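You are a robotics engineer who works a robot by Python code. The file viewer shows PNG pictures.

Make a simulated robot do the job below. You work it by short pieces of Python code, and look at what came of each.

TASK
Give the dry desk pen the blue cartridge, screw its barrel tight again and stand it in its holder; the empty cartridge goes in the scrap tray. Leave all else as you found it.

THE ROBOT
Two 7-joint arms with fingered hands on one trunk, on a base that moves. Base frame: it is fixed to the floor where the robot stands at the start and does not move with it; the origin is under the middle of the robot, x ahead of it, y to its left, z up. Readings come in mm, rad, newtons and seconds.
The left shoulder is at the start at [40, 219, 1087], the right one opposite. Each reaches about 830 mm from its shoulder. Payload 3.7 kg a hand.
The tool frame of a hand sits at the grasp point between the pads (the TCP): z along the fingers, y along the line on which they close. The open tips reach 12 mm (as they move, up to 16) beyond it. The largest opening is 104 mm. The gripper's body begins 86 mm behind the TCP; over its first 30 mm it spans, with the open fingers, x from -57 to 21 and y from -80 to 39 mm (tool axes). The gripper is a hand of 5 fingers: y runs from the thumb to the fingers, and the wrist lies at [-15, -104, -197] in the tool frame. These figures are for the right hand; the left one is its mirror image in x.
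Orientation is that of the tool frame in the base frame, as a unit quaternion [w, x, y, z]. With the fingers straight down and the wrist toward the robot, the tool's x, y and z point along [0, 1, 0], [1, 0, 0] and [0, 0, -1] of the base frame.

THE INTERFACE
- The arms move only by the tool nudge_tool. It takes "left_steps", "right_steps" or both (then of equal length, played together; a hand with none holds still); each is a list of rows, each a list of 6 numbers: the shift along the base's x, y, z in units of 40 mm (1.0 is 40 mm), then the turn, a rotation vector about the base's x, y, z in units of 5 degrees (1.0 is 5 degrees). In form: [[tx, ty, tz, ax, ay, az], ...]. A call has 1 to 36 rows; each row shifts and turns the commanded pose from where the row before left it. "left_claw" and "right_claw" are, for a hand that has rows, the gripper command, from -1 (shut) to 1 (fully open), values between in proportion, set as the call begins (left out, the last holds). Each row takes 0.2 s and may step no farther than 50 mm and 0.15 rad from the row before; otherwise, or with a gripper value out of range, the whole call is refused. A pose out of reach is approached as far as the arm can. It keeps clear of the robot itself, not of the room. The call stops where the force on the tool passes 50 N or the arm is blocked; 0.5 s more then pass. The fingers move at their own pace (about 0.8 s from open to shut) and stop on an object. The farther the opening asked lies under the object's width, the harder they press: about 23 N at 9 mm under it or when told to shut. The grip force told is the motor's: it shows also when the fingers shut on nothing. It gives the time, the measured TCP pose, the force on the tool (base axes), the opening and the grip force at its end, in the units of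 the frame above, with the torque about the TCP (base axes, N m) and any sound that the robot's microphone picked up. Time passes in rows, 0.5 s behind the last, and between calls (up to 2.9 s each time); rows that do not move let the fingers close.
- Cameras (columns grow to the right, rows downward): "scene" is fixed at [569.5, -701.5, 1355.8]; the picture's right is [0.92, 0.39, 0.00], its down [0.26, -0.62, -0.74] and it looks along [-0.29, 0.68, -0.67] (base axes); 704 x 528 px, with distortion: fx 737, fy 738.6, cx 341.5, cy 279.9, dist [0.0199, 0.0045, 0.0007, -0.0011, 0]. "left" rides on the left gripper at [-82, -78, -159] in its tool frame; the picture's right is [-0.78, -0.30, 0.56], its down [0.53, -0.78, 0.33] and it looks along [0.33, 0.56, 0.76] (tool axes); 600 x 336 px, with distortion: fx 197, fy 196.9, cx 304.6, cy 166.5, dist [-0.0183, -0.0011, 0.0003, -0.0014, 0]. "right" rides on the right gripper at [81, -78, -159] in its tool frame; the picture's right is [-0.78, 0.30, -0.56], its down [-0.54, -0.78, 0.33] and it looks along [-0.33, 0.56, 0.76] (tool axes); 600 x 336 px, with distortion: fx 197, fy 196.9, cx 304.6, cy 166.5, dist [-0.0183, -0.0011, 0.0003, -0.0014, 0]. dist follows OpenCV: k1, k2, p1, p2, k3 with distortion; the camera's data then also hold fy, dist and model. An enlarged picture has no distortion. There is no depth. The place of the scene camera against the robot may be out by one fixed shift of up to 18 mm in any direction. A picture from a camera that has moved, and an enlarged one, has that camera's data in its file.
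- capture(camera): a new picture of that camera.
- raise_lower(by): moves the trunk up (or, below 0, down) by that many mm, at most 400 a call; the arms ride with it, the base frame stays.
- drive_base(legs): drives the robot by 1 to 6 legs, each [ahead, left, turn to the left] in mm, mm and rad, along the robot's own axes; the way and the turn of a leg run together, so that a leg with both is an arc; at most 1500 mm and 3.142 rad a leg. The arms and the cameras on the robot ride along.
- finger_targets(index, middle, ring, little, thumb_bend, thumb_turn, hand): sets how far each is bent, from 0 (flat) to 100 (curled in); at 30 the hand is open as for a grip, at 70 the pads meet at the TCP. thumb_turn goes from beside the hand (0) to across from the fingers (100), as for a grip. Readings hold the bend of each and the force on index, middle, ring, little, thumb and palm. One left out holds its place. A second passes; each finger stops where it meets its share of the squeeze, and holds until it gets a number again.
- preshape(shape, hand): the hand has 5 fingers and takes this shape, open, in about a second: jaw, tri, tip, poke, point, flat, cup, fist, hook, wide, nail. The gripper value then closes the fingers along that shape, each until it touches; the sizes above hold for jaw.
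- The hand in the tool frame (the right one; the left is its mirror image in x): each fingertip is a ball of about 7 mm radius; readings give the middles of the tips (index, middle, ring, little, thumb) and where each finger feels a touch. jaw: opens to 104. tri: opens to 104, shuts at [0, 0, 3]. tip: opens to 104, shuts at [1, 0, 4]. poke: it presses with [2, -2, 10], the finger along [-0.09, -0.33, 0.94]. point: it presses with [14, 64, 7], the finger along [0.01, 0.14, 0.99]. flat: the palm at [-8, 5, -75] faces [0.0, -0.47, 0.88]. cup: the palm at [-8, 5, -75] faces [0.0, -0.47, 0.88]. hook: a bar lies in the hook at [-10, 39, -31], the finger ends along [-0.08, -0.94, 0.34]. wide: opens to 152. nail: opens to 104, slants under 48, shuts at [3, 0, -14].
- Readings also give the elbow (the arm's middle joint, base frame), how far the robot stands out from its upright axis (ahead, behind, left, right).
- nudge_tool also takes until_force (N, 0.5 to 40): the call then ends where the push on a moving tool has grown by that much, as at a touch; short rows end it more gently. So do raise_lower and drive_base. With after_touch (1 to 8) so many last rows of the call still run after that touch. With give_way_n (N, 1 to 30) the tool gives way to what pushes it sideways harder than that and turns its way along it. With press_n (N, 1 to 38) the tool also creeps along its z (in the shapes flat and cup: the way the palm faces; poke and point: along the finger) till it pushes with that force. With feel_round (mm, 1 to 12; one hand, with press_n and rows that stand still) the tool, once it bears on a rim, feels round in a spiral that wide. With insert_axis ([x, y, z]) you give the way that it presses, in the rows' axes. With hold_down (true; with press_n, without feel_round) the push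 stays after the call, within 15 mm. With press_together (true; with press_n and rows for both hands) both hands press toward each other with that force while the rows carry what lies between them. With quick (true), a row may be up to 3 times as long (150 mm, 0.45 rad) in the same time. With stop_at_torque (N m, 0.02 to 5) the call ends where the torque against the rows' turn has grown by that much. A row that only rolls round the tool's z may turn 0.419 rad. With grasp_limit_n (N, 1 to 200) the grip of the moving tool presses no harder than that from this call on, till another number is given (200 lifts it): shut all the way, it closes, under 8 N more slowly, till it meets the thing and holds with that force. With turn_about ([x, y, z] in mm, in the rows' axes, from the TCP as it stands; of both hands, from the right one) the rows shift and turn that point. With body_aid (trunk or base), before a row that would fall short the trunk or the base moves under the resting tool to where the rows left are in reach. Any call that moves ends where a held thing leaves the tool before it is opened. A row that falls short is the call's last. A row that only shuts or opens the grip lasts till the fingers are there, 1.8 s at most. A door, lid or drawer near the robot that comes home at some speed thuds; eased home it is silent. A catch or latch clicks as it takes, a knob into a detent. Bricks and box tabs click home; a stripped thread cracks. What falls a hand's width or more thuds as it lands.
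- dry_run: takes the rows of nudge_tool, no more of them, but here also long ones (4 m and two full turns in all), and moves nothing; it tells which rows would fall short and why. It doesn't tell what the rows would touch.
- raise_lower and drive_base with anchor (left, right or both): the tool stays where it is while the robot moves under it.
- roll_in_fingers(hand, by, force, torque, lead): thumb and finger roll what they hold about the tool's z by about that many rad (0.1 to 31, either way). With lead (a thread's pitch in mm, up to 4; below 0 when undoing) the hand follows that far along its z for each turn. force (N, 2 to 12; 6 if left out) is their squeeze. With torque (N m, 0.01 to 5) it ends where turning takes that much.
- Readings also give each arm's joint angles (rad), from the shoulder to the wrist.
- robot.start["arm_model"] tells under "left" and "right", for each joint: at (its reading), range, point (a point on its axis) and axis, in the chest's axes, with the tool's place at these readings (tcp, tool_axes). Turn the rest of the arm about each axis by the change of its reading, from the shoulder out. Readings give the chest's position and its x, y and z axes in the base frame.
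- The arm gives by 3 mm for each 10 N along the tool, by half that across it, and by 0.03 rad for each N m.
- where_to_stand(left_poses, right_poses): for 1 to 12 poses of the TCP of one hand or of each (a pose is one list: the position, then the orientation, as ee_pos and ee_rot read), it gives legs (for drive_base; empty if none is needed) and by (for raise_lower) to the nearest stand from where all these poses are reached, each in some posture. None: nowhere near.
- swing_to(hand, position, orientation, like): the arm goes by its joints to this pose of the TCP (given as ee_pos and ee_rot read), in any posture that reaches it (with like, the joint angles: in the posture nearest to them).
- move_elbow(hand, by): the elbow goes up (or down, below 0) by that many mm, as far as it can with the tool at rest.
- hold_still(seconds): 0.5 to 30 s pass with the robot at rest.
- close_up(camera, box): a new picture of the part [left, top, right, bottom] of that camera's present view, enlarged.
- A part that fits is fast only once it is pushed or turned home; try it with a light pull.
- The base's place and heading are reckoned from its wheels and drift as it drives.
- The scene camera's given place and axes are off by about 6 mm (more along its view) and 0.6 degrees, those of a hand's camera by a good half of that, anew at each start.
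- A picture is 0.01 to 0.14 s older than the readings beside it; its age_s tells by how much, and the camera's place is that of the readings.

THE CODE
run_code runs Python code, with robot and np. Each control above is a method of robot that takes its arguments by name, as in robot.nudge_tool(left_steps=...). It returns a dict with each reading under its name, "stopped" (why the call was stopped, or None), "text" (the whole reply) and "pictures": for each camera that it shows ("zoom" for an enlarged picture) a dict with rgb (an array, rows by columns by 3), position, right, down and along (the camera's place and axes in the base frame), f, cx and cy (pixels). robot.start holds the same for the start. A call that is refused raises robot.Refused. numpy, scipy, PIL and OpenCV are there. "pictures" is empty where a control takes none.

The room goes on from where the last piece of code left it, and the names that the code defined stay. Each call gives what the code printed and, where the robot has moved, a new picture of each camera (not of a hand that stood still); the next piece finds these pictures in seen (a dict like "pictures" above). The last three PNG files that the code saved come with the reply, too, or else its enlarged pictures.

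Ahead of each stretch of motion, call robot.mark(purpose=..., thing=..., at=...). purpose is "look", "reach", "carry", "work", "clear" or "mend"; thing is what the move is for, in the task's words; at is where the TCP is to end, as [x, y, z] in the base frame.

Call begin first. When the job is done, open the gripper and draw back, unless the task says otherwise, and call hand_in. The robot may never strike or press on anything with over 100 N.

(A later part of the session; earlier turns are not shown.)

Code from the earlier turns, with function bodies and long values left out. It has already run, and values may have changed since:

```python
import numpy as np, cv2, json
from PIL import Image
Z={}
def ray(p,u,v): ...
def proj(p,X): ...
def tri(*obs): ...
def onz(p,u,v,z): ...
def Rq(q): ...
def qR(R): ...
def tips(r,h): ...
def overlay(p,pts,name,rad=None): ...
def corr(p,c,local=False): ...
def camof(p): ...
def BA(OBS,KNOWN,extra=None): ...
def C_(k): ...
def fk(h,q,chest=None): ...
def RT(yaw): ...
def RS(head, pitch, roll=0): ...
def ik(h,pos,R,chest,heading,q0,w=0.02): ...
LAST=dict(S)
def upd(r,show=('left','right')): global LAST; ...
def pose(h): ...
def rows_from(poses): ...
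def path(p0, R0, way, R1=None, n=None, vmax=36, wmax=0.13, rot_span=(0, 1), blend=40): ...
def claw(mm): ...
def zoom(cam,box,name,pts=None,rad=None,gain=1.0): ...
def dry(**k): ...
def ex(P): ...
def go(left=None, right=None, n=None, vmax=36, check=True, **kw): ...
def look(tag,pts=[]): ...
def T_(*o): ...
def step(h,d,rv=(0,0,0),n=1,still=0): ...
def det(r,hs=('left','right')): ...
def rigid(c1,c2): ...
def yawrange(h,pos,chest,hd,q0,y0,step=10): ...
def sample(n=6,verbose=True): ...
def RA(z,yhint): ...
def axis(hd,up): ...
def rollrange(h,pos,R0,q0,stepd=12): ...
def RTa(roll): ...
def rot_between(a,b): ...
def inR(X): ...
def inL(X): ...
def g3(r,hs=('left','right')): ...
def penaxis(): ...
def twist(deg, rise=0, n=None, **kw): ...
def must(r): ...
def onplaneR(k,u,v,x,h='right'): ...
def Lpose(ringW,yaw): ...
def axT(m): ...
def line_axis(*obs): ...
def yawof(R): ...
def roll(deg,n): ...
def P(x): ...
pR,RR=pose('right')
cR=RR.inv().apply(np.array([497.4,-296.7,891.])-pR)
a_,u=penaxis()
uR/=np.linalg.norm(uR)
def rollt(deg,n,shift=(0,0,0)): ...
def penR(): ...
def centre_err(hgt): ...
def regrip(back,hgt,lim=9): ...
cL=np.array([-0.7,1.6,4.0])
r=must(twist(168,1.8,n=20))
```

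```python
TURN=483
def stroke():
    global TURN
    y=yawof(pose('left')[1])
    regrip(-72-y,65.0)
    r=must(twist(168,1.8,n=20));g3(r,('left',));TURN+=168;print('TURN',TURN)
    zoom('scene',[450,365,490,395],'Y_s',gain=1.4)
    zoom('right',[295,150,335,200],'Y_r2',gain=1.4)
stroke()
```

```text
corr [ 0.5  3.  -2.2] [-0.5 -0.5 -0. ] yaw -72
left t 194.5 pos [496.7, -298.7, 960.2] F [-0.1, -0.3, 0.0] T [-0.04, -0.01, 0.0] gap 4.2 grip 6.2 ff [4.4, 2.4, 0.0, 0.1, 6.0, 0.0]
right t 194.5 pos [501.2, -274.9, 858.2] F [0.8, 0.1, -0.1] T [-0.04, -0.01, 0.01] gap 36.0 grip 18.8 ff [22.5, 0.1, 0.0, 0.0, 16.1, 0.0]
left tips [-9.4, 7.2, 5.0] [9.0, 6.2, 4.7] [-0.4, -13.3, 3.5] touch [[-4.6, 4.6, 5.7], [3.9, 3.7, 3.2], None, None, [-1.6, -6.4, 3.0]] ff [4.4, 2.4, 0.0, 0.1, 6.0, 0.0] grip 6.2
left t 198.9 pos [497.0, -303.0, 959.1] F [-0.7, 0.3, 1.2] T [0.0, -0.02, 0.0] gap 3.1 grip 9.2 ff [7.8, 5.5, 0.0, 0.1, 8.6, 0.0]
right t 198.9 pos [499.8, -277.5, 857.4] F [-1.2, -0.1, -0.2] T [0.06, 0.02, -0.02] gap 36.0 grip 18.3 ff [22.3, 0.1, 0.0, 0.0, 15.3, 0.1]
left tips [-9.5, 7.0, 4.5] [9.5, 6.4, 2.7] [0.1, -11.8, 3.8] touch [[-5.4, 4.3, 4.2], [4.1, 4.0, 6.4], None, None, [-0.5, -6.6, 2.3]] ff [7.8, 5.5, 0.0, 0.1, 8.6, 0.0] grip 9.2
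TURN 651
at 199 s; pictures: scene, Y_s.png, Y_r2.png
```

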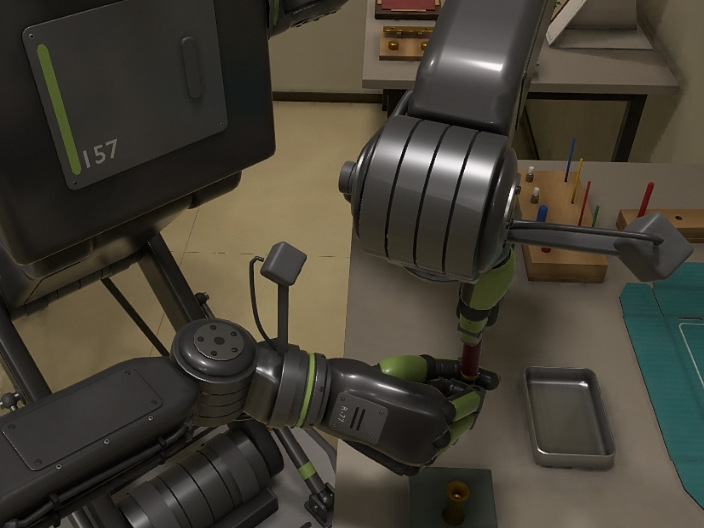

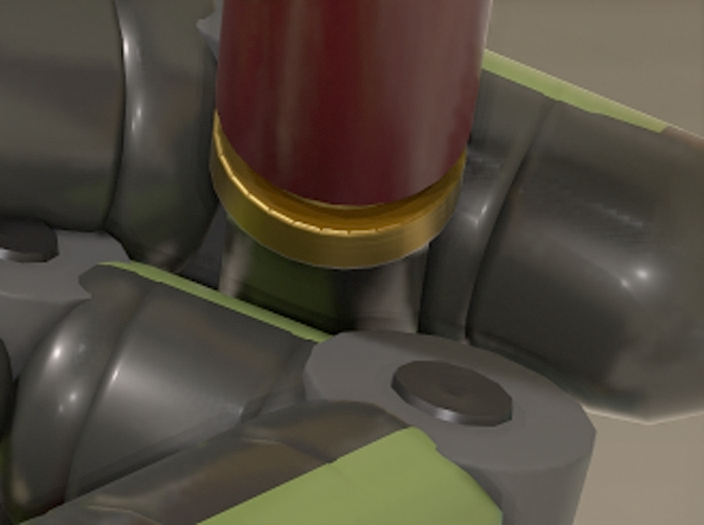

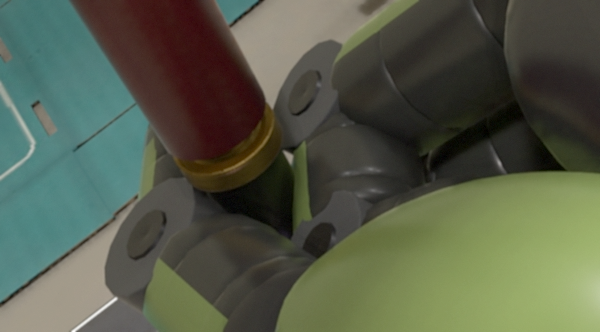

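```python
a_,u=penaxis()
r=must(upd(robot.nudge_tool(left_steps=step('l',u*2.2,n=1,still=2))));det(r)
zoom('scene',[450,365,490,395],'Y_s',gain=1.4)
zoom('right',[295,150,335,200],'Y_r2',gain=1.4)
```

```text
left t 200.4 pos [495.7, -301.6, 961.1] F [0.2, 0.6, -1.9] T [0.01, 0.02, -0.02] gap 3.7 grip 8.7 ff [5.0, 2.7, 0.1, 0.1, 6.8, 0.0]
right t 200.4 pos [500.4, -275.7, 858.3] F [-0.9, 0.2, 0.9] T [-0.05, -0.01, 0.0] gap 36.0 grip 19.0 ff [21.8, 0.0, 0.0, 0.1, 15.3, 0.0]
left meanF [-0.05, -0.06, -1.25] tips [[-9.5, 7.0, 4.5], [0.1, -11.8, 3.8]] touch [[-5.7, 3.7, 4.2], [4.8, 3.5, 4.7], None, None, [-0.6, -7.2, 2.9]] rot [0.011, -0.051, 0.998, 0.043]
right meanF [-0.27, 0.08, 0.86] tips [[6.1, -2.3, -58.7], [19.1, 19.5, -14.5]] touch [[10.9, 6.1, -34.5], None, None, None, [15.8, 7.3, -23.2]] rot [-0.267, 0.704, 0.453, 0.478]
at 200 s; pictures: scene, Y_s.png, Y_r2.png
```

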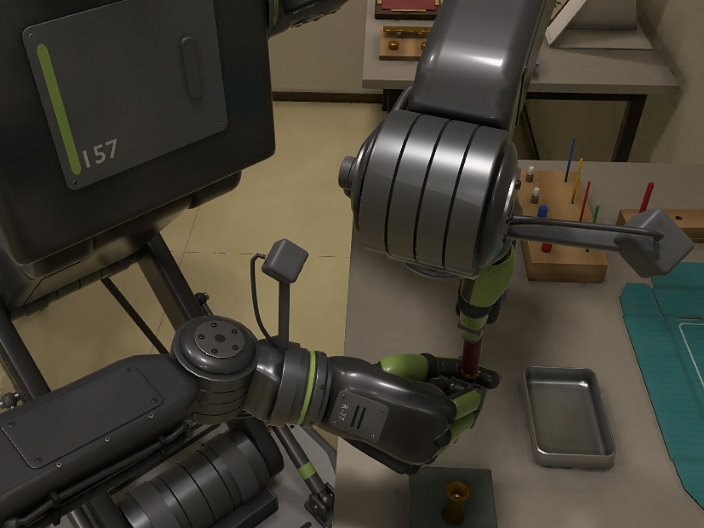

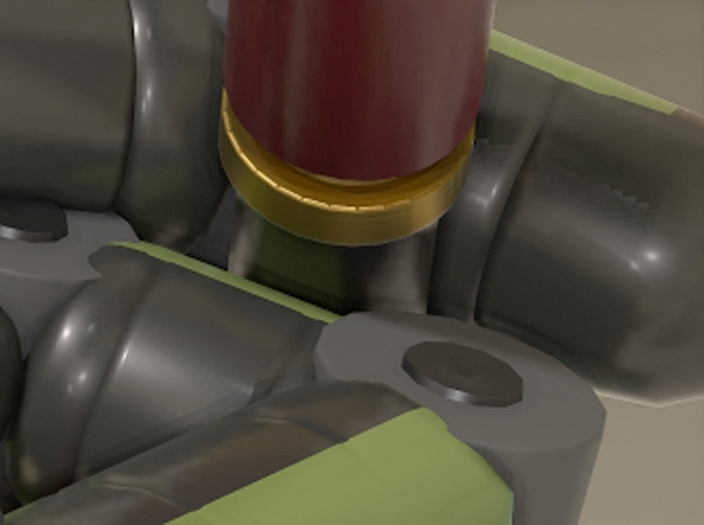

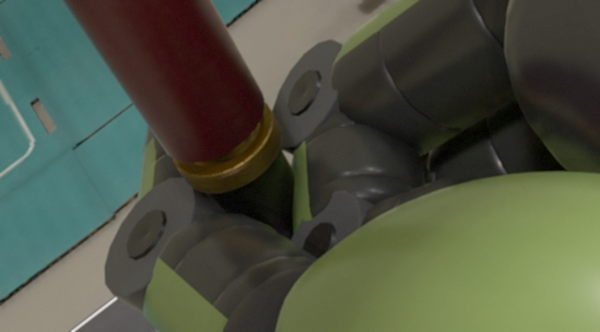

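```python
def stroke(rise=3.2):
    global TURN
    y=yawof(pose('left')[1])
    regrip(-72-y,66.0)
    r=must(twist(168,rise,n=20));g3(r,('left',));TURN+=168;print('TURN',TURN)
    zoom('scene',[450,365,490,395],'Y_s',gain=1.4)
    zoom('right',[295,150,335,200],'Y_r2',gain=1.4)
stroke()
```

```text
corr [ 0.2  3.8 -1.3] [-2.2  1.6  0.1] yaw -72
left t 205.8 pos [496.8, -298.5, 960.9] F [0.9, -0.2, -0.5] T [0.0, 0.0, 0.01] gap 4.6 grip 9.4 ff [3.9, 3.9, 0.0, 0.0, 7.4, 0.0]
right t 205.8 pos [500.2, -276.1, 858.0] F [0.5, 1.3, -0.3] T [-0.01, -0.02, -0.03] gap 36.0 grip 19.5 ff [22.5, 0.0, 0.0, 0.0, 15.9, 0.0]
left tips [-9.7, 9.1, 3.8] [9.1, 9.5, 4.3] [-0.5, -10.7, 3.2] touch [[-4.9, 4.8, 4.3], [4.8, 5.7, 4.6], None, None, [0.0, -4.9, 2.4]] ff [3.9, 3.9, 0.0, 0.0, 7.4, 0.0] grip 9.4
left t 210.3 pos [495.9, -302.5, 963.1] F [-0.2, 0.3, -2.4] T [-0.02, 0.01, -0.04] gap 2.4 grip 8.8 ff [4.7, 3.5, 0.0, 0.1, 7.8, 0.0]
right t 210.3 pos [499.7, -276.6, 860.0] F [-0.4, -0.6, 2.2] T [-0.06, 0.02, -0.01] gap 36.0 grip 18.9 ff [22.5, 0.0, 0.0, 0.0, 15.9, 0.0]
left tips [-9.2, 8.3, 3.5] [9.2, 7.8, 4.0] [-0.5, -10.7, 3.2] touch [[-5.8, 4.7, 4.6], [5.1, 4.6, 3.7], None, None, [-0.1, -5.0, 3.7]] ff [4.7, 3.5, 0.0, 0.1, 7.8, 0.0] grip 8.8
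TURN 819
at 210 s; pictures: scene, Y_s.png, Y_r2.png
```

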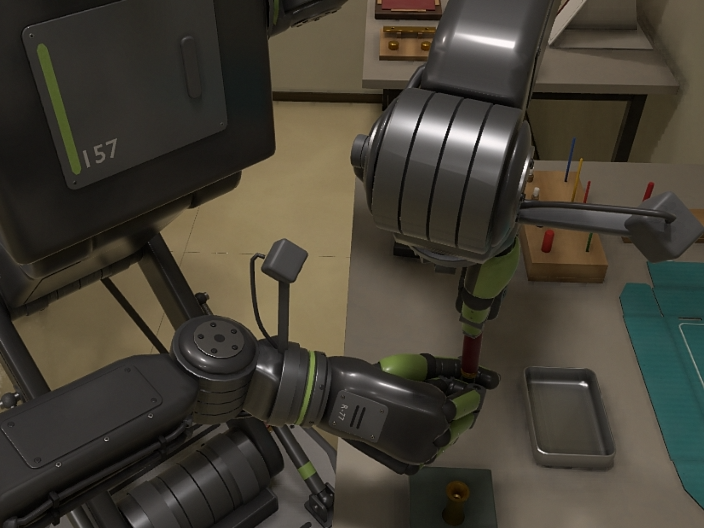

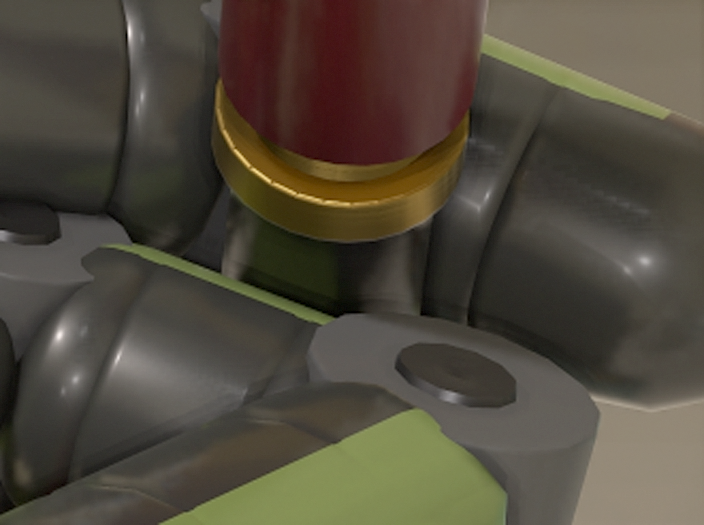

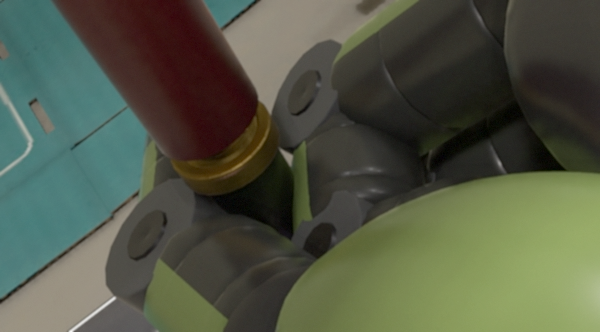

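```python
stroke(3.6)
```

```text
corr [-0.6  3.9 -3.8] [-0.1  0.8  0. ] yaw -72
left t 215.3 pos [497.3, -298.2, 960.8] F [0.7, -0.7, -0.4] T [0.0, 0.01, -0.02] gap 3.3 grip 7.1 ff [3.8, 2.6, 0.1, 0.0, 5.9, 0.0]
right t 215.3 pos [500.3, -275.9, 859.8] F [-0.1, 0.4, 0.0] T [-0.05, -0.01, -0.01] gap 35.9 grip 20.6 ff [23.1, 0.0, 0.1, 0.1, 16.6, 0.0]
left tips [-9.7, 7.3, 4.5] [8.4, 8.9, 3.8] [0.2, -10.8, 2.8] touch [[-4.8, 5.5, 4.9], [5.7, 5.8, 5.4], None, None, [0.0, -5.6, 3.1]] ff [3.8, 2.6, 0.1, 0.0, 5.9, 0.0] grip 7.1
left t 219.8 pos [493.5, -302.3, 962.6] F [0.0, 0.1, -2.2] T [0.0, -0.03, -0.02] gap 3.9 grip 8.4 ff [6.1, 4.5, 0.0, 0.0, 7.6, 0.0]
right t 219.8 pos [499.9, -276.2, 858.9] F [-0.3, 0.4, 3.2] T [-0.07, 0.02, 0.02] gap 35.9 grip 19.7 ff [22.4, 0.0, 0.0, 0.0, 15.9, 0.0]
left tips [-9.0, 6.9, 3.5] [8.3, 8.0, 4.8] [0.2, -10.8, 2.8] touch [[-4.8, 5.0, 5.3], [4.6, 4.8, 3.4], None, None, [0.8, -5.4, 2.8]] ff [6.1, 4.5, 0.0, 0.0, 7.6, 0.0] grip 8.4
TURN 987
at 220 s; pictures: scene, Y_s.png, Y_r2.png
```

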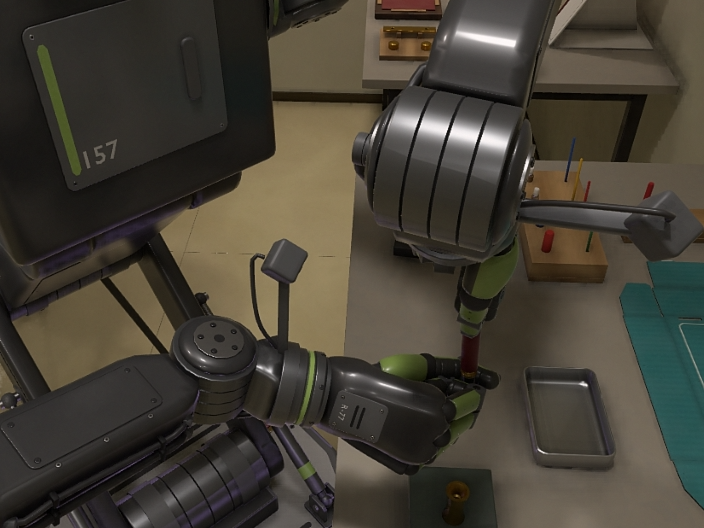

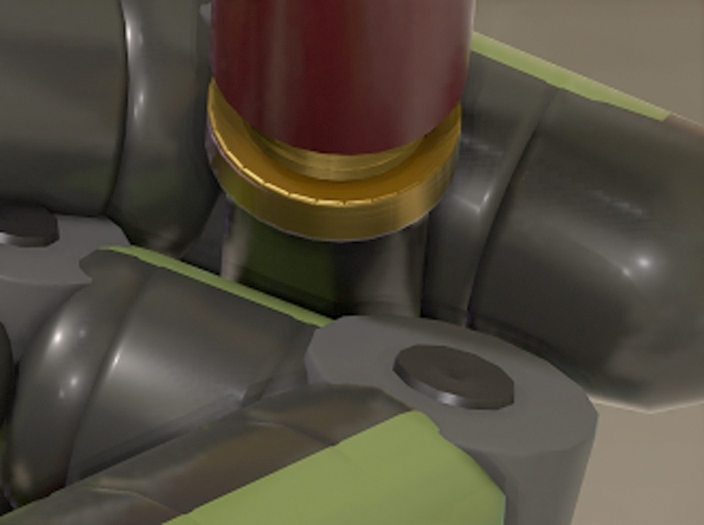

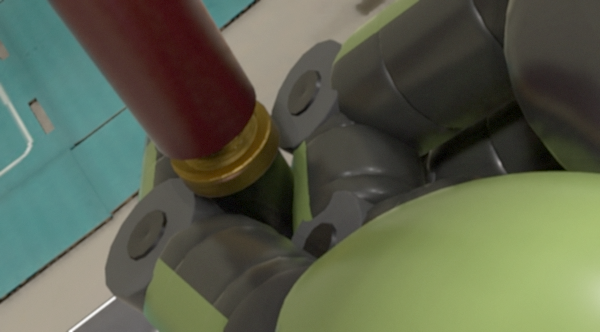

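```python
def stroke(rise=3.2,hgt=67.):
    global TURN
    y=yawof(pose('left')[1])
    regrip(-72-y,hgt)
    r=must(twist(168,rise,n=20));g3(r,('left',));TURN+=168;print('TURN',TURN)
    zoom('scene',[450,360,490,390],'Y_s',gain=1.4)
    zoom('right',[295,150,335,200],'Y_r2',gain=1.4)
stroke(3.6,68.)
```

```text
corr [ 2.2  0.8 -3.1] [ 0.8 -0.2 -0. ] yaw -72
left t 224.6 pos [497.3, -300.7, 962.6] F [0.0, 0.5, 1.2] T [-0.02, 0.03, -0.02] gap 2.8 grip 6.4 ff [3.9, 1.6, 0.2, 0.0, 6.0, 0.0]
right t 224.6 pos [499.7, -277.3, 859.1] F [0.1, -0.7, 0.3] T [0.0, -0.01, 0.0] gap 36.4 grip 19.4 ff [22.8, 0.1, 0.0, 0.0, 16.0, 0.0]
left tips [-9.5, 8.0, 5.3] [9.4, 7.1, 2.1] [1.3, -12.3, 2.1] touch [[-6.5, 4.7, 4.9], [4.0, 4.9, 3.5], None, None, [0.0, -6.1, 2.8]] ff [3.9, 1.6, 0.2, 0.0, 6.0, 0.0] grip 6.4
left t 229.0 pos [496.9, -303.4, 964.8] F [0.2, 0.3, -3.1] T [0.03, -0.04, 0.01] gap 3.6 grip 8.8 ff [7.2, 2.6, 0.1, 0.1, 8.0, 0.0]
right t 229.0 pos [499.9, -275.6, 859.9] F [0.1, -1.3, 2.4] T [-0.07, 0.03, 0.02] gap 36.4 grip 18.8 ff [22.2, 0.1, 0.0, 0.0, 15.5, 0.0]
left tips [-9.8, 7.3, 4.9] [9.2, 6.1, 2.4] [-0.2, -11.8, 2.8] touch [[-6.6, 5.4, 5.2], [4.5, 3.2, 3.2], None, None, [-1.2, -6.3, 3.0]] ff [7.2, 2.6, 0.1, 0.1, 8.0, 0.0] grip 8.8
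TURN 1155
at 229 s; pictures: scene, Y_s.png, Y_r2.png
```

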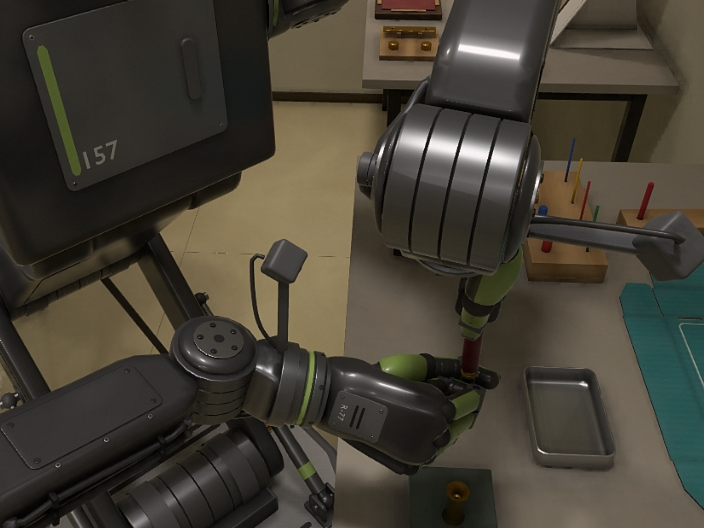

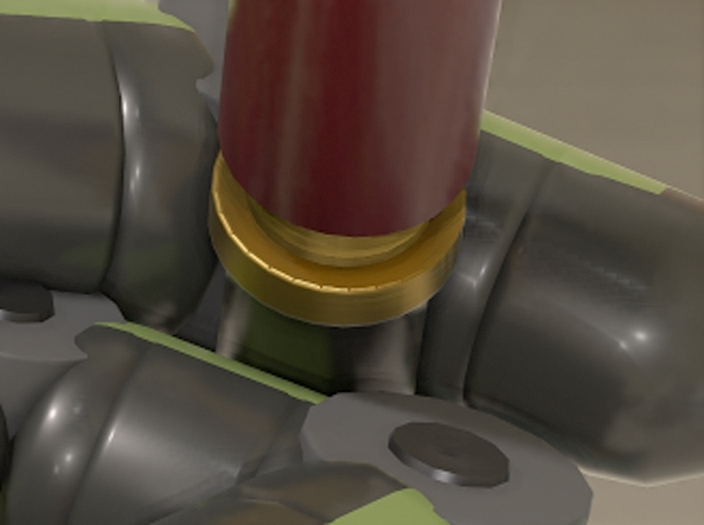

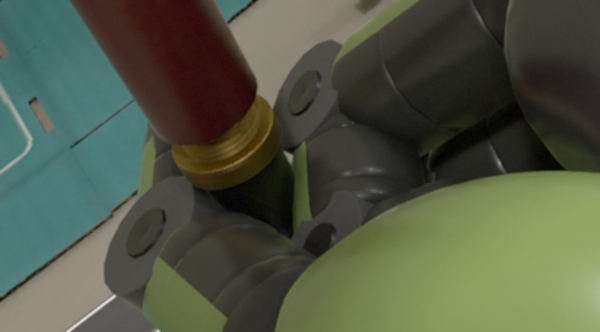

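```python
zoom('right',[298,160,322,182],'Y_r3',gain=1.6)
zoom('scene',[458,365,482,385],'Y_s3',gain=1.6)
print(LAST['text'][-900:])
print(T_(('Y_s',339,235),('Y_r2',227,143)))
pR,RR=pose('right');print(RR.inv().apply(T_(('Y_s',339,235),('Y_r2',227,143))[0]-pR),cR)
```

```text
t: [-0.265, 0.704, 0.453, 0.478]
right_contact_force: [0.1, -1.3, 2.4]
right_torque: [-0.07, 0.03, 0.02]
right_finger_gap: 36.4
right_finger_force: 18.8
right_shape: fingers
right_bend: [100.0, 100.0, 100.0, 100.0, 92.0, 86.0]
right_finger forces: [22.2, 0.1, 0.0, 0.0, 15.5, 0.0]
right_fingertips: [[6.1, -2.3, -58.7], [-9.9, -6.1, -57.1], [-24.9, -9.5, -62.7], [-37.4, -10.5, -66.5], [19.1, 19.5, -14.5]]
right_touch: [[11.2, 6.1, -33.4], -, -, -, [16.3, 8.0, -23.5]]
right_joint angles: [1.253, 0.525, -1.845, 2.114, 2.871, 0.805, -0.29]
right_elbow: [206.9, -655.0, 990.3]
left joints allow a turn about the tool's z of: [3.142, -3.142]
trunk travel left (down, up): [-322.0, 150.0]
robot x, y, heading: [87.6, -195.6, -0.45]
stands out: [530.0, 388.0, 284.0, 429.0]
chest position: [85.7, -197.6, 1083.1]
chest axes: [[0.9016, -0.4326, -0.0022], [0.4326, 0.9016, 0.0004], [0.0018, -0.0013, 1.0]]
(array([ 497.1, -298.4,  893.3]), [0.0, 0.0])
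[ 21.372   9.741 -33.039] [ 20.728   7.646 -31.235]
at 229 s; pictures: Y_r3.png, Y_s3.png
```

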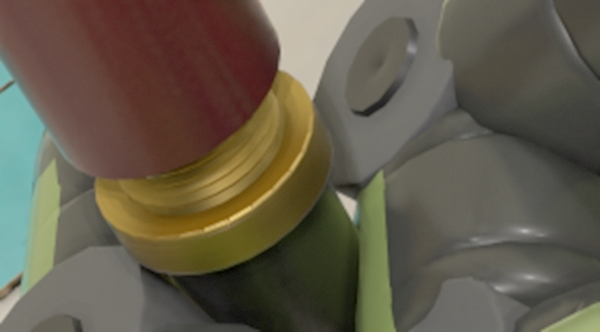

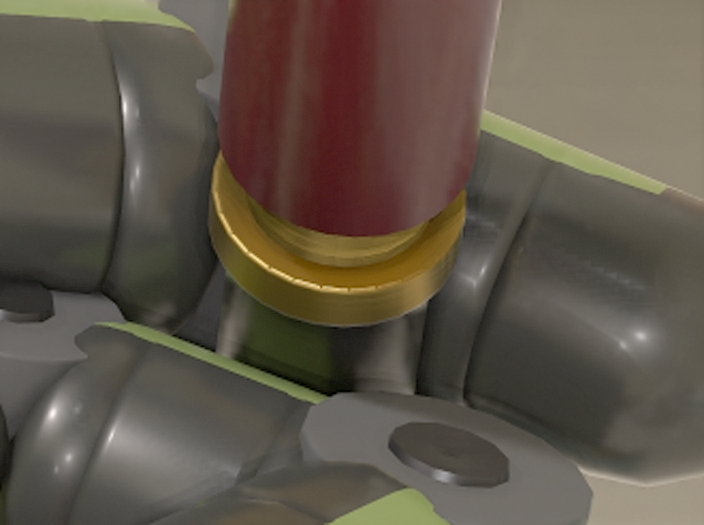

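```python
def stroke(rise=3.2,hgt=67.):
    global TURN
    y=yawof(pose('left')[1])
    regrip(-72-y,hgt)
    r=must(twist(168,rise,n=20));g3(r,('left',));TURN+=168;print('TURN',TURN)
    zoom('scene',[450,360,490,390],'Y_s',gain=1.4)
    zoom('right',[298,160,322,182],'Y_r3',gain=1.6)
stroke(3.0,69.)
```

```text
corr [ 0.9  4.8 -1.7] [-0.8 -1.7 -0.1] yaw -72
left t 234.0 pos [497.6, -298.5, 963.3] F [0.1, -0.7, 0.3] T [-0.01, -0.04, 0.04] gap 5.6 grip 4.4 ff [1.0, 0.7, 0.1, 0.0, 1.1, 0.1]
right t 234.0 pos [500.6, -275.7, 858.2] F [-0.6, 1.1, -0.7] T [-0.03, -0.03, -0.01] gap 36.0 grip 19.8 ff [23.0, 0.0, 0.0, 0.0, 16.5, 0.0]
left tips [-9.1, 10.5, 4.3] [8.1, 7.6, 3.9] [0.4, -13.6, 2.6] touch [[-4.7, 6.7, 4.4], [4.3, 4.0, 5.4], None, None, [0.1, -6.8, 3.1]] ff [1.0, 0.7, 0.1, 0.0, 1.1, 0.1] grip 4.4
left t 239.0 pos [495.0, -302.7, 965.7] F [0.2, -0.7, -0.5] T [0.0, 0.03, -0.05] gap 6.0 grip 6.4 ff [3.8, 2.5, 0.0, 0.1, 5.1, 0.0]
right t 239.0 pos [500.5, -276.8, 858.8] F [0.1, -0.1, 0.5] T [0.02, 0.01, 0.02] gap 36.0 grip 19.6 ff [23.1, 0.1, 0.1, 0.0, 16.3, 0.0]
left tips [-8.9, 10.7, 3.9] [8.8, 8.7, 2.7] [0.0, -10.8, 3.2] touch [[-5.8, 5.6, 3.6], [4.1, 4.9, 3.4], None, None, [0.0, -5.5, 3.0]] ff [3.8, 2.5, 0.0, 0.1, 5.1, 0.0] grip 6.4
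TURN 1323
at 239 s; pictures: scene, Y_s.png, Y_r3.png
```

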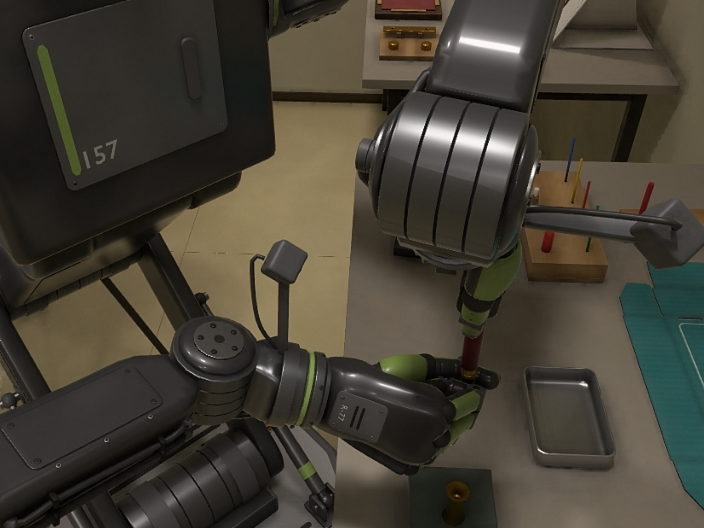

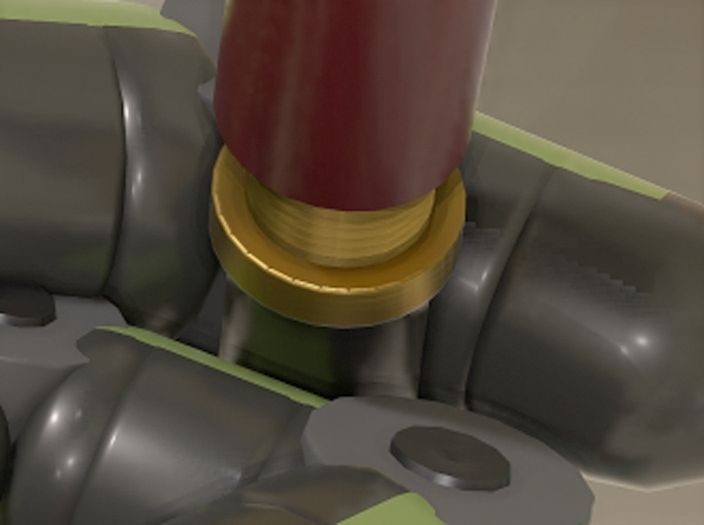

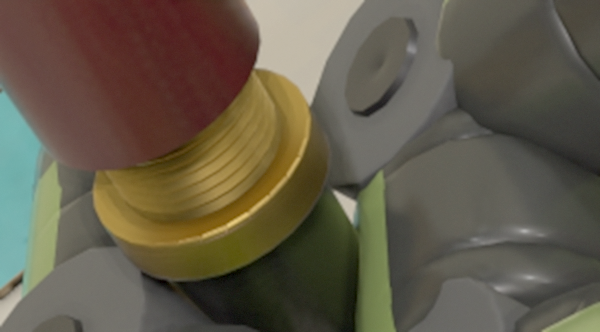

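```python
b_,u=penR();print(u,penaxis())
robot.mark(purpose='carry',thing='barrel of the desk pen',at=[float(v) for v in pose('left')[0]+u*70])
r=upd(robot.nudge_tool(left_steps=step('l',u*14,n=4),until_force=3));g3(r,('left',))
zoom('scene',[440,335,500,390],'Y_s',gain=1.4)
zoom('right',[275,130,335,190],'Y_r3',gain=1.6)
```

```text
[ 0.008 -0.05   0.999] (array([ 495.467, -300.818,  961.789]), array([-0.016, -0.047,  0.999]))
left t 240.3 pos [496.7, -304.8, 979.6] F [0.6, -0.3, -0.9] T [0.0, -0.04, 0.01] gap 6.0 grip 6.5 ff [3.9, 2.5, 0.2, 0.0, 5.1, 0.0]
right t 240.3 pos [500.5, -276.8, 858.8] F [0.3, -0.1, 0.0] T [-0.03, 0.0, 0.0] gap 36.0 grip 19.2 ff [23.1, 0.1, 0.0, 0.0, 16.3, 0.1]
left tips [-8.9, 10.7, 3.9] [8.0, 7.4, 3.1] [0.0, -10.8, 3.2] touch [[-5.9, 5.6, 4.1], [4.0, 4.4, 4.8], None, None, [-0.2, -6.0, 3.1]] ff [3.9, 2.5, 0.2, 0.0, 5.1, 0.0] grip 6.5
at 240 s; pictures: scene, left, Y_s.png, Y_r3.png
```

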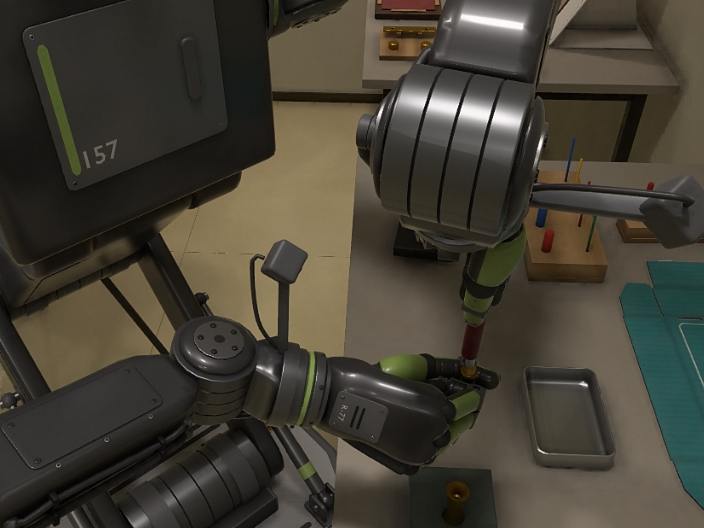

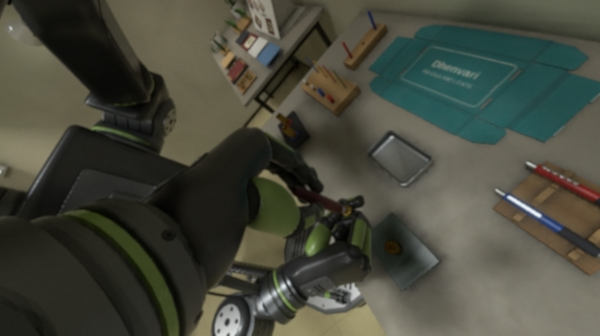

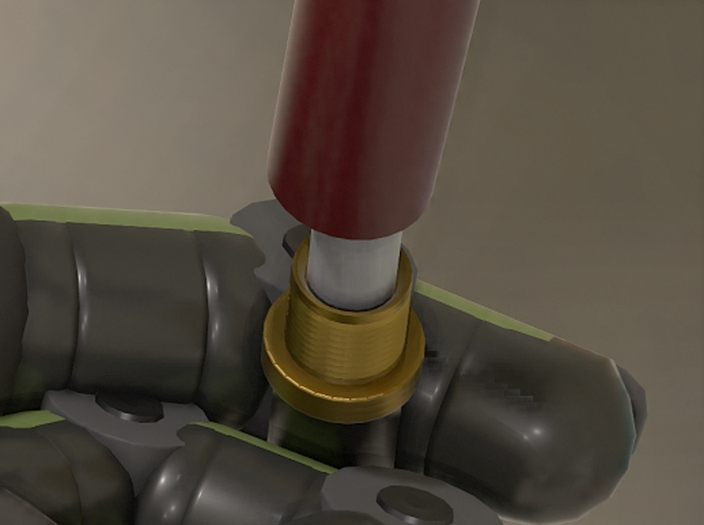

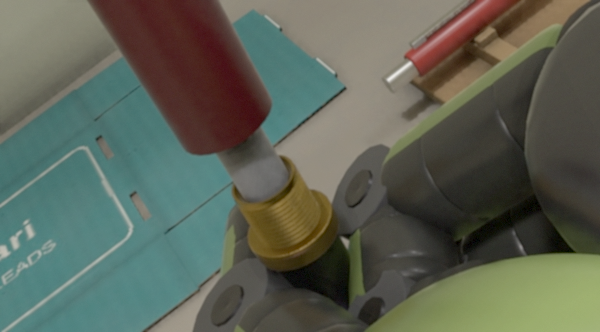

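```python
r=upd(robot.nudge_tool(left_steps=step('l',u*58,n=6)));g3(r,('left',))
zoom('scene',[420,250,530,390],'Y_s',gain=1.4)
zoom('right',[200,10,345,190],'Y_r',gain=1.6)
zoom('left',[275,160,385,240],'Y_l',gain=1.4)
```

```text
left t 241.9 pos [497.7, -306.2, 1038.5] F [-0.1, -0.4, -0.1] T [0.01, -0.04, -0.02] gap 6.0 grip 6.4 ff [4.0, 2.5, 0.1, 0.1, 5.1, 0.0]
right t 241.9 pos [500.2, -276.9, 859.0] F [0.2, -0.2, -0.5] T [0.04, 0.01, -0.04] gap 36.0 grip 19.5 ff [23.1, 0.0, 0.0, 0.0, 16.3, 0.0]
left tips [-8.9, 10.7, 3.9] [8.0, 7.4, 3.1] [0.0, -10.8, 3.2] touch [[-6.8, 6.1, 3.8], [3.9, 4.7, 3.6], None, None, [0.2, -5.8, 2.7]] ff [4.0, 2.5, 0.1, 0.1, 5.1, 0.0] grip 6.4
at 242 s; pictures: scene, left, Y_s.png, Y_r.png, Y_l.png
```

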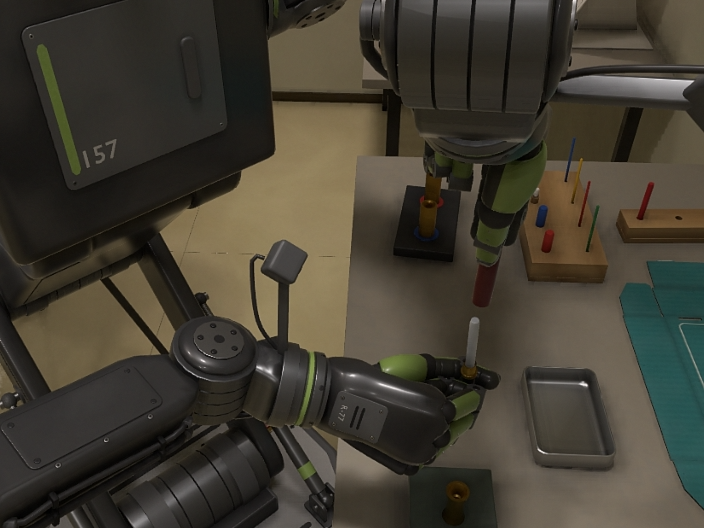

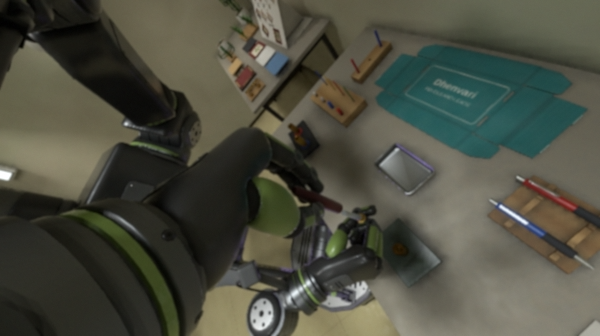

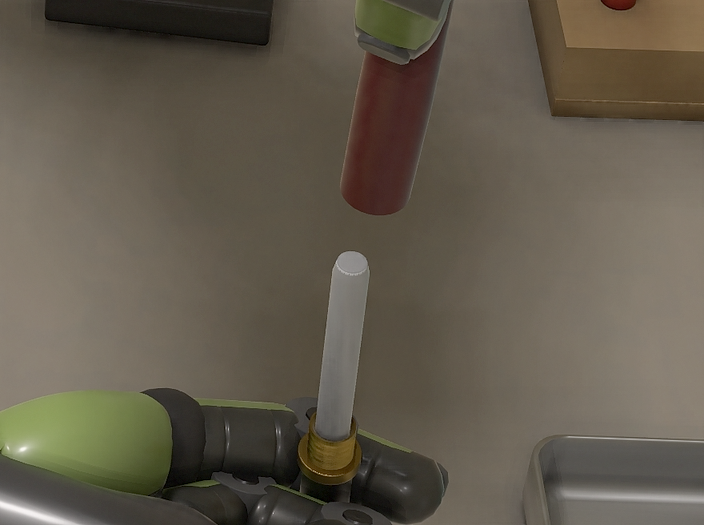

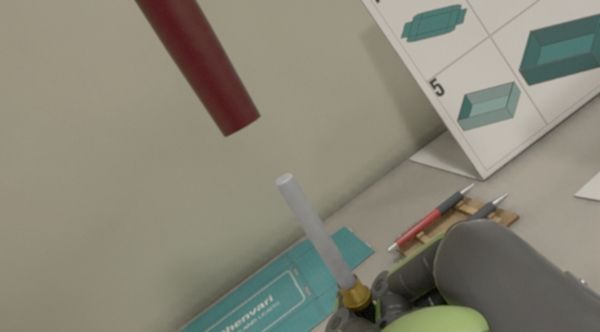

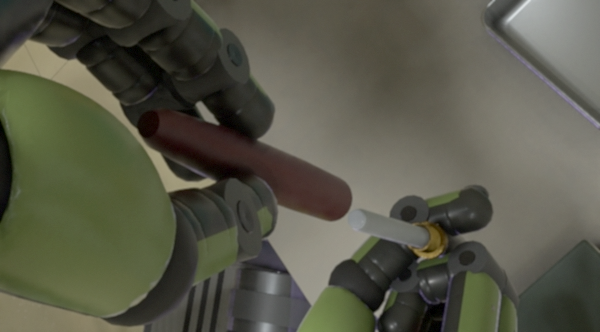

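```python
bb=T_(('Y_s',376,192),('Y_r',242,126),('Y_l',335,200));print('barrel bottom',bb)
ax=line_axis(('Y_s',(376,192),(403,60)),('Y_r',(242,126),(167,0)),('Y_l',(335,200),(149,124)));print(ax)
print(line_axis(('Y_s',(376,192),(403,60)),('Y_r',(242,126),(167,0))),line_axis(('Y_r',(242,126),(167,0)),('Y_l',(335,200),(149,124))))
pL,RL=pose('left');pR,RR=pose('right')
bbL=RL.inv().apply(bb[0]-pL);axL=RL.inv().apply(ax);print('in L',bbL,axL,'via grip',(cL-bbL)/np.linalg.norm(cL-bbL))
ct=T_(('Y_s',351,263),('Y_r',285,179),('Y_l',356,219));print('cart top',ct)
nk=T_(('Y_s',333,425),('Y_r',349,283),('Y_l',424,237));print('neck',nk)
d=ct[0]-nk[0];print(np.linalg.norm(d),d/np.linalg.norm(d))
ctR=RR.inv().apply(ct[0]-pR);nkR=RR.inv().apply(nk[0]-pR);print(ctR,nkR)
pr=robot.capture(camera='right')['pictures']['right'];pr['cam']='right';Z['R0']=pr
ps=robot.capture(camera='scene')['pictures']['scene'];ps['cam']='scene';Z['S0']=ps
for p in [(480,-100),(520,-90),(560,-70),(470,-150),(540,-50),(600,-50)]:
    print(p,[proj(C_(k),np.array([p[0],p[1],z])).round() for k in('R0','S0') for z in(742,839)])
Image.fromarray(pr['rgb']).resize((1200,672)).save('R0.png')
```

```text
barrel bottom (array([ 496.9, -300. ,  975.5]), [0.8, 0.4, 1.0])
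[ 0.036 -0.073  0.997]
[ 0.027 -0.084  0.996] [ 0.057 -0.075  0.996]
in L [-0.539  2.671 63.251] [-0.017 -0.019 -1.   ] via grip [-0.003 -0.018 -1.   ]
cart top (array([ 494.4, -301.5,  955.9]), [0.4, 1.4, 1.7])
neck (array([ 496.3, -298. ,  903.7]), [0.4, 1.3, 1.0])
52.351695292511714 [-0.036 -0.067  0.997]
[ 78.487  11.657 -61.092] [ 32.319   8.653 -36.594]
(480, -100) [array([234., 303.]), array([177., 280.]), array([487., 333.]), array([499., 268.])]
(520, -90) [array([233., 276.]), array([184., 251.]), array([524., 337.]), array([540., 273.])]
(560, -70) [array([229., 256.]), array([185., 230.]), array([563., 336.]), array([582., 271.])]
(470, -150) [array([261., 302.]), array([207., 278.]), array([466., 361.]), array([477., 296.])]
(540, -50) [array([217., 270.]), array([170., 246.]), array([549., 319.]), array([566., 255.])]
(600, -50) [array([225., 239.]), array([185., 213.]), array([602., 334.]), array([625., 270.])]
at 242 s; pictures: R0.png
```

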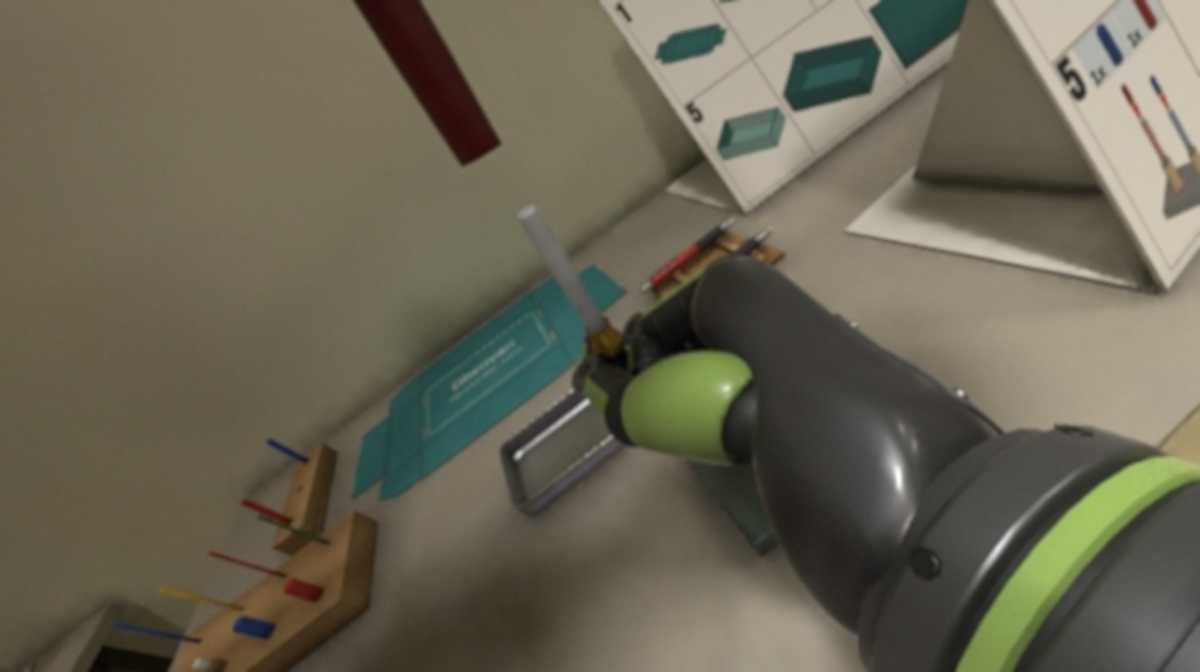

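```python
axL=np.array([-0.012,-0.019,-1.]);axL/=np.linalg.norm(axL)
R0=RT(20);Rt=rot_between(R0.apply(axL),np.array([0,0,1.]))*R0
SP=np.array([500,-100,742.])
pt=SP+[0,0,9]-Rt.apply(bbL);print(pt)
robot.mark(purpose='carry',thing='barrel of the desk pen',at=[float(v) for v in pt-[0,0,9]])
r=must(go(left=([[499,-200,1025],[pt[0],pt[1]-5,900],pt],Rt),vmax=30));g3(r,('left',))
zoom('scene',[470,270,550,350],'B_s',gain=1.4)
zoom('right',[175,245,255,305],'B_r',gain=1.6)
zoom('left',[275,160,385,240],'B_l',gain=1.4)
```

```text
[498.175 -99.283 814.279]
['left hand would fall short: row 13, 14, 16 (row 13: joint 4 at its end (1 is at the shoulder); short by 23.0 mm and 0.087 rad; the last pose is in reach with the trunk moved by 50.0 mm; with body_aid the robot looks for a place from which the rows are in reach)']
Traceback (most recent call last):
  File "code112", line 6, in <module>
    r=must(go(left=([[499,-200,1025],[pt[0],pt[1]-5,900],pt],Rt),vmax=30));g3(r,('left',))
           ~~^^^^^^^^^^^^^^^^^^^^^^^^^^^^^^^^^^^^^^^^^^^^^^^^^^^^^^^^^^^^
  File "code19", line 15, in go
    if not d[0].startswith('every'): print(d); raise RuntimeError('not in reach')
                                               ^^^^^^^^^^^^^^^^^^^^^^^^^^^^^^^^^^
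RuntimeError: not in reach
at 242 s; pictures: scene
```

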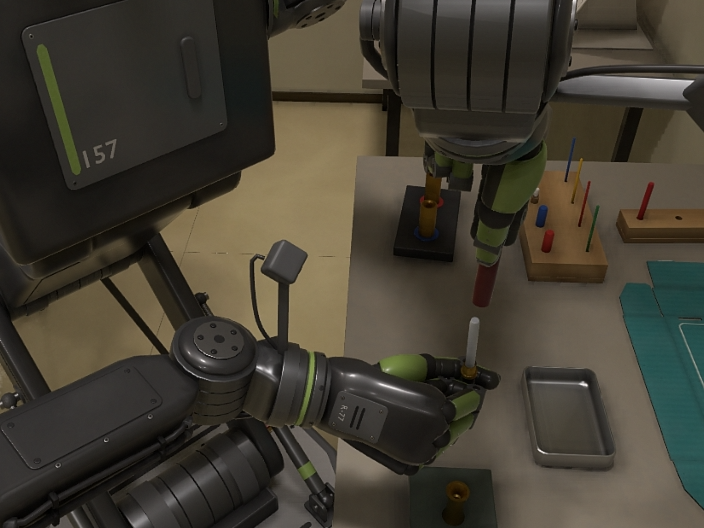

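```python
def rowsL(wps,Rt,vmax=30,**k):
    return rows_from(path(*pose('left'),wps,Rt,vmax=vmax,**k))
for yaw,sp in[(60,(520,-90)),(75,(510,-100)),(90,(500,-100)),(50,(540,-80))]:
    R0=RT(yaw);Rt=rot_between(R0.apply(axL),np.array([0,0,1.]))*R0
    pt=np.array([sp[0],sp[1],751.])-Rt.apply(bbL)
    print(yaw,sp,dry(left_steps=rowsL([[503,-200,1025],[pt[0],pt[1]-5,900],pt],Rt)))
```

```text
60 (520, -90) ['every row is in reach']
75 (510, -100) ['every row is in reach']
90 (500, -100) ['every row is in reach']
50 (540, -80) ['every row is in reach']
at 242 s; pictures: scene
```

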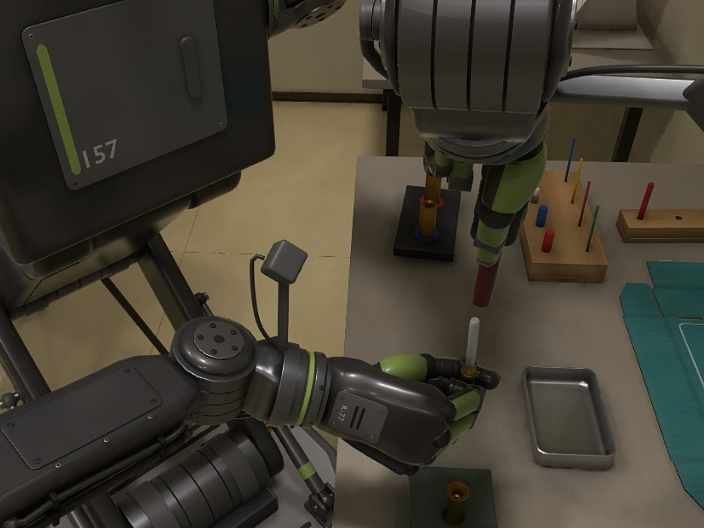

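```python
R0=RT(80);Rt=rot_between(R0.apply(axL),np.array([0,0,1.]))*R0
SP=np.array([505,-95,742.])
pt=SP+[0,0,9]-Rt.apply(bbL);print(pt)
robot.mark(purpose='carry',thing='barrel of the desk pen',at=[float(v) for v in pt-[0,0,9]])
r=must(go(left=([[501,-200,1025],[pt[0],pt[1]-5,900],pt],Rt),vmax=30));g3(r,('left',))
zoom('scene',[470,270,550,350],'B_s',gain=1.4)
zoom('right',[175,245,255,305],'B_r',gain=1.6)
zoom('left',[275,160,385,240],'B_l',gain=1.4)
```

```text
[503.467 -96.222 814.279]
left t 246.1 pos [503.8, -95.0, 814.6] F [0.6, 0.4, -0.4] T [-0.01, 0.02, 0.02] gap 4.9 grip 6.8 ff [4.1, 1.9, 0.0, 0.1, 4.9, 0.0]
right t 246.1 pos [500.1, -274.9, 858.2] F [0.4, 0.7, -0.4] T [0.03, 0.0, 0.03] gap 36.0 grip 19.4 ff [23.0, 0.0, 0.1, 0.0, 16.3, 0.0]
left tips [-8.9, 10.7, 3.9] [9.4, 7.5, 5.0] [0.2, -11.2, 1.9] touch [[-5.1, 6.4, 4.6], [3.4, 4.4, 3.7], None, None, [0.0, -4.6, 2.6]] ff [4.1, 1.9, 0.0, 0.1, 4.9, 0.0] grip 6.8
at 246 s; pictures: scene, left, B_s.png, B_r.png, B_l.png
```

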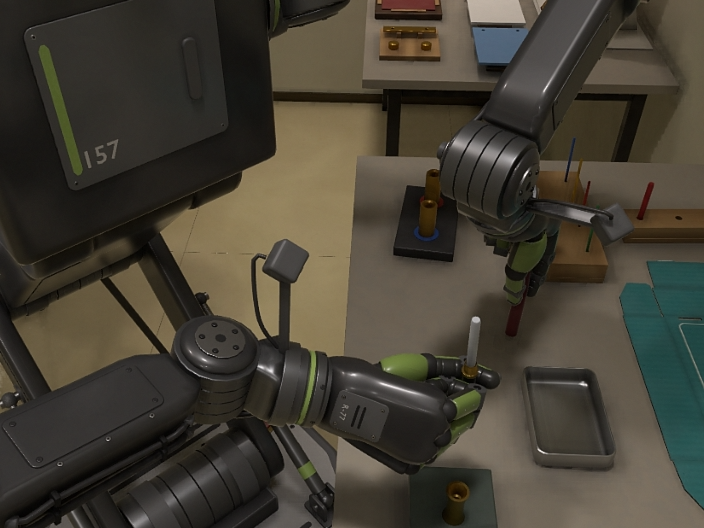

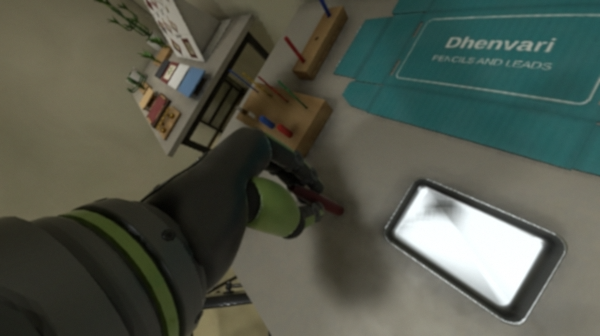

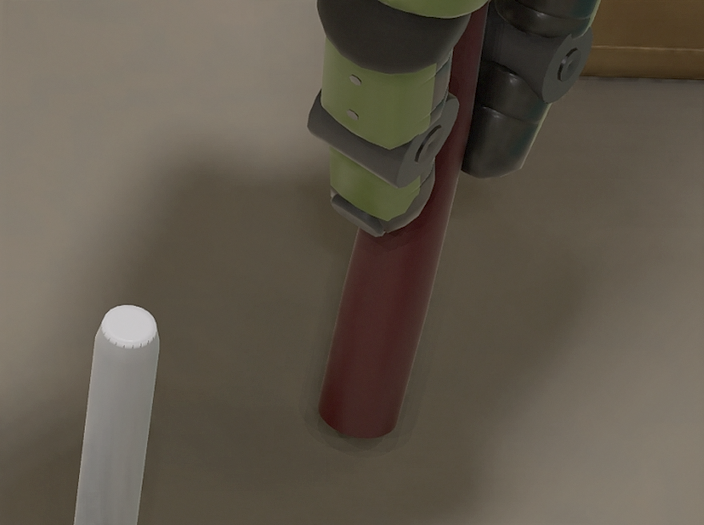

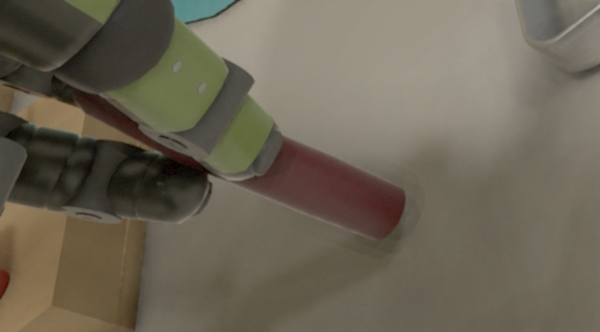

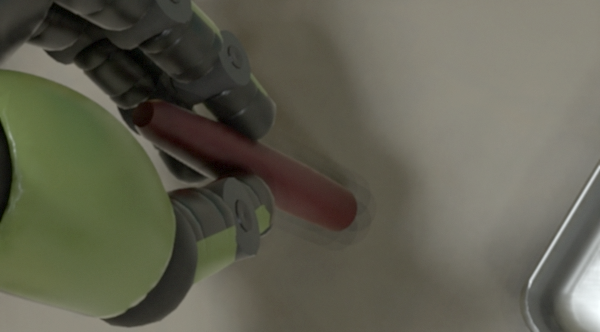

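```python
bb=T_(('B_s',357,414),('B_r',388,212),('B_l',340,210));print('barrel bottom',bb)
o=[('B_s',(357,414),(400,235)),('B_r',(388,212),(265,163)),('B_l',(340,210),(143,113))]
print(line_axis(*o),line_axis(o[0],o[2]),line_axis(o[1],o[2]),line_axis(o[0],o[1]))
pL,RL=pose('left')
g=pL+RL.apply([-0.5,1.4,3.7]);print('via grip',(g-bb[0])/np.linalg.norm(g-bb[0]),RL.inv().apply(bb[0]-pL))
print(T_(('B_s',357,414),('B_l',340,210)),T_(('B_r',388,212),('B_l',340,210)))
```

```text
barrel bottom (array([504.4, -97.6, 750.7]), [1.3, 1.2, 0.8])
[0.006 0.096 0.995] [-0.     0.113  0.994] [0.009 0.097 0.995] [0.002 0.084 0.997]
via grip [0.003 0.063 0.998] [-0.29  -1.24  63.943]
(array([505.1, -99.1, 752.2]), [0.8, 0.8]) (array([503.7, -98. , 751.5]), [0.7, 0.7])
at 246 s; pictures: none, as the robot has not moved
```

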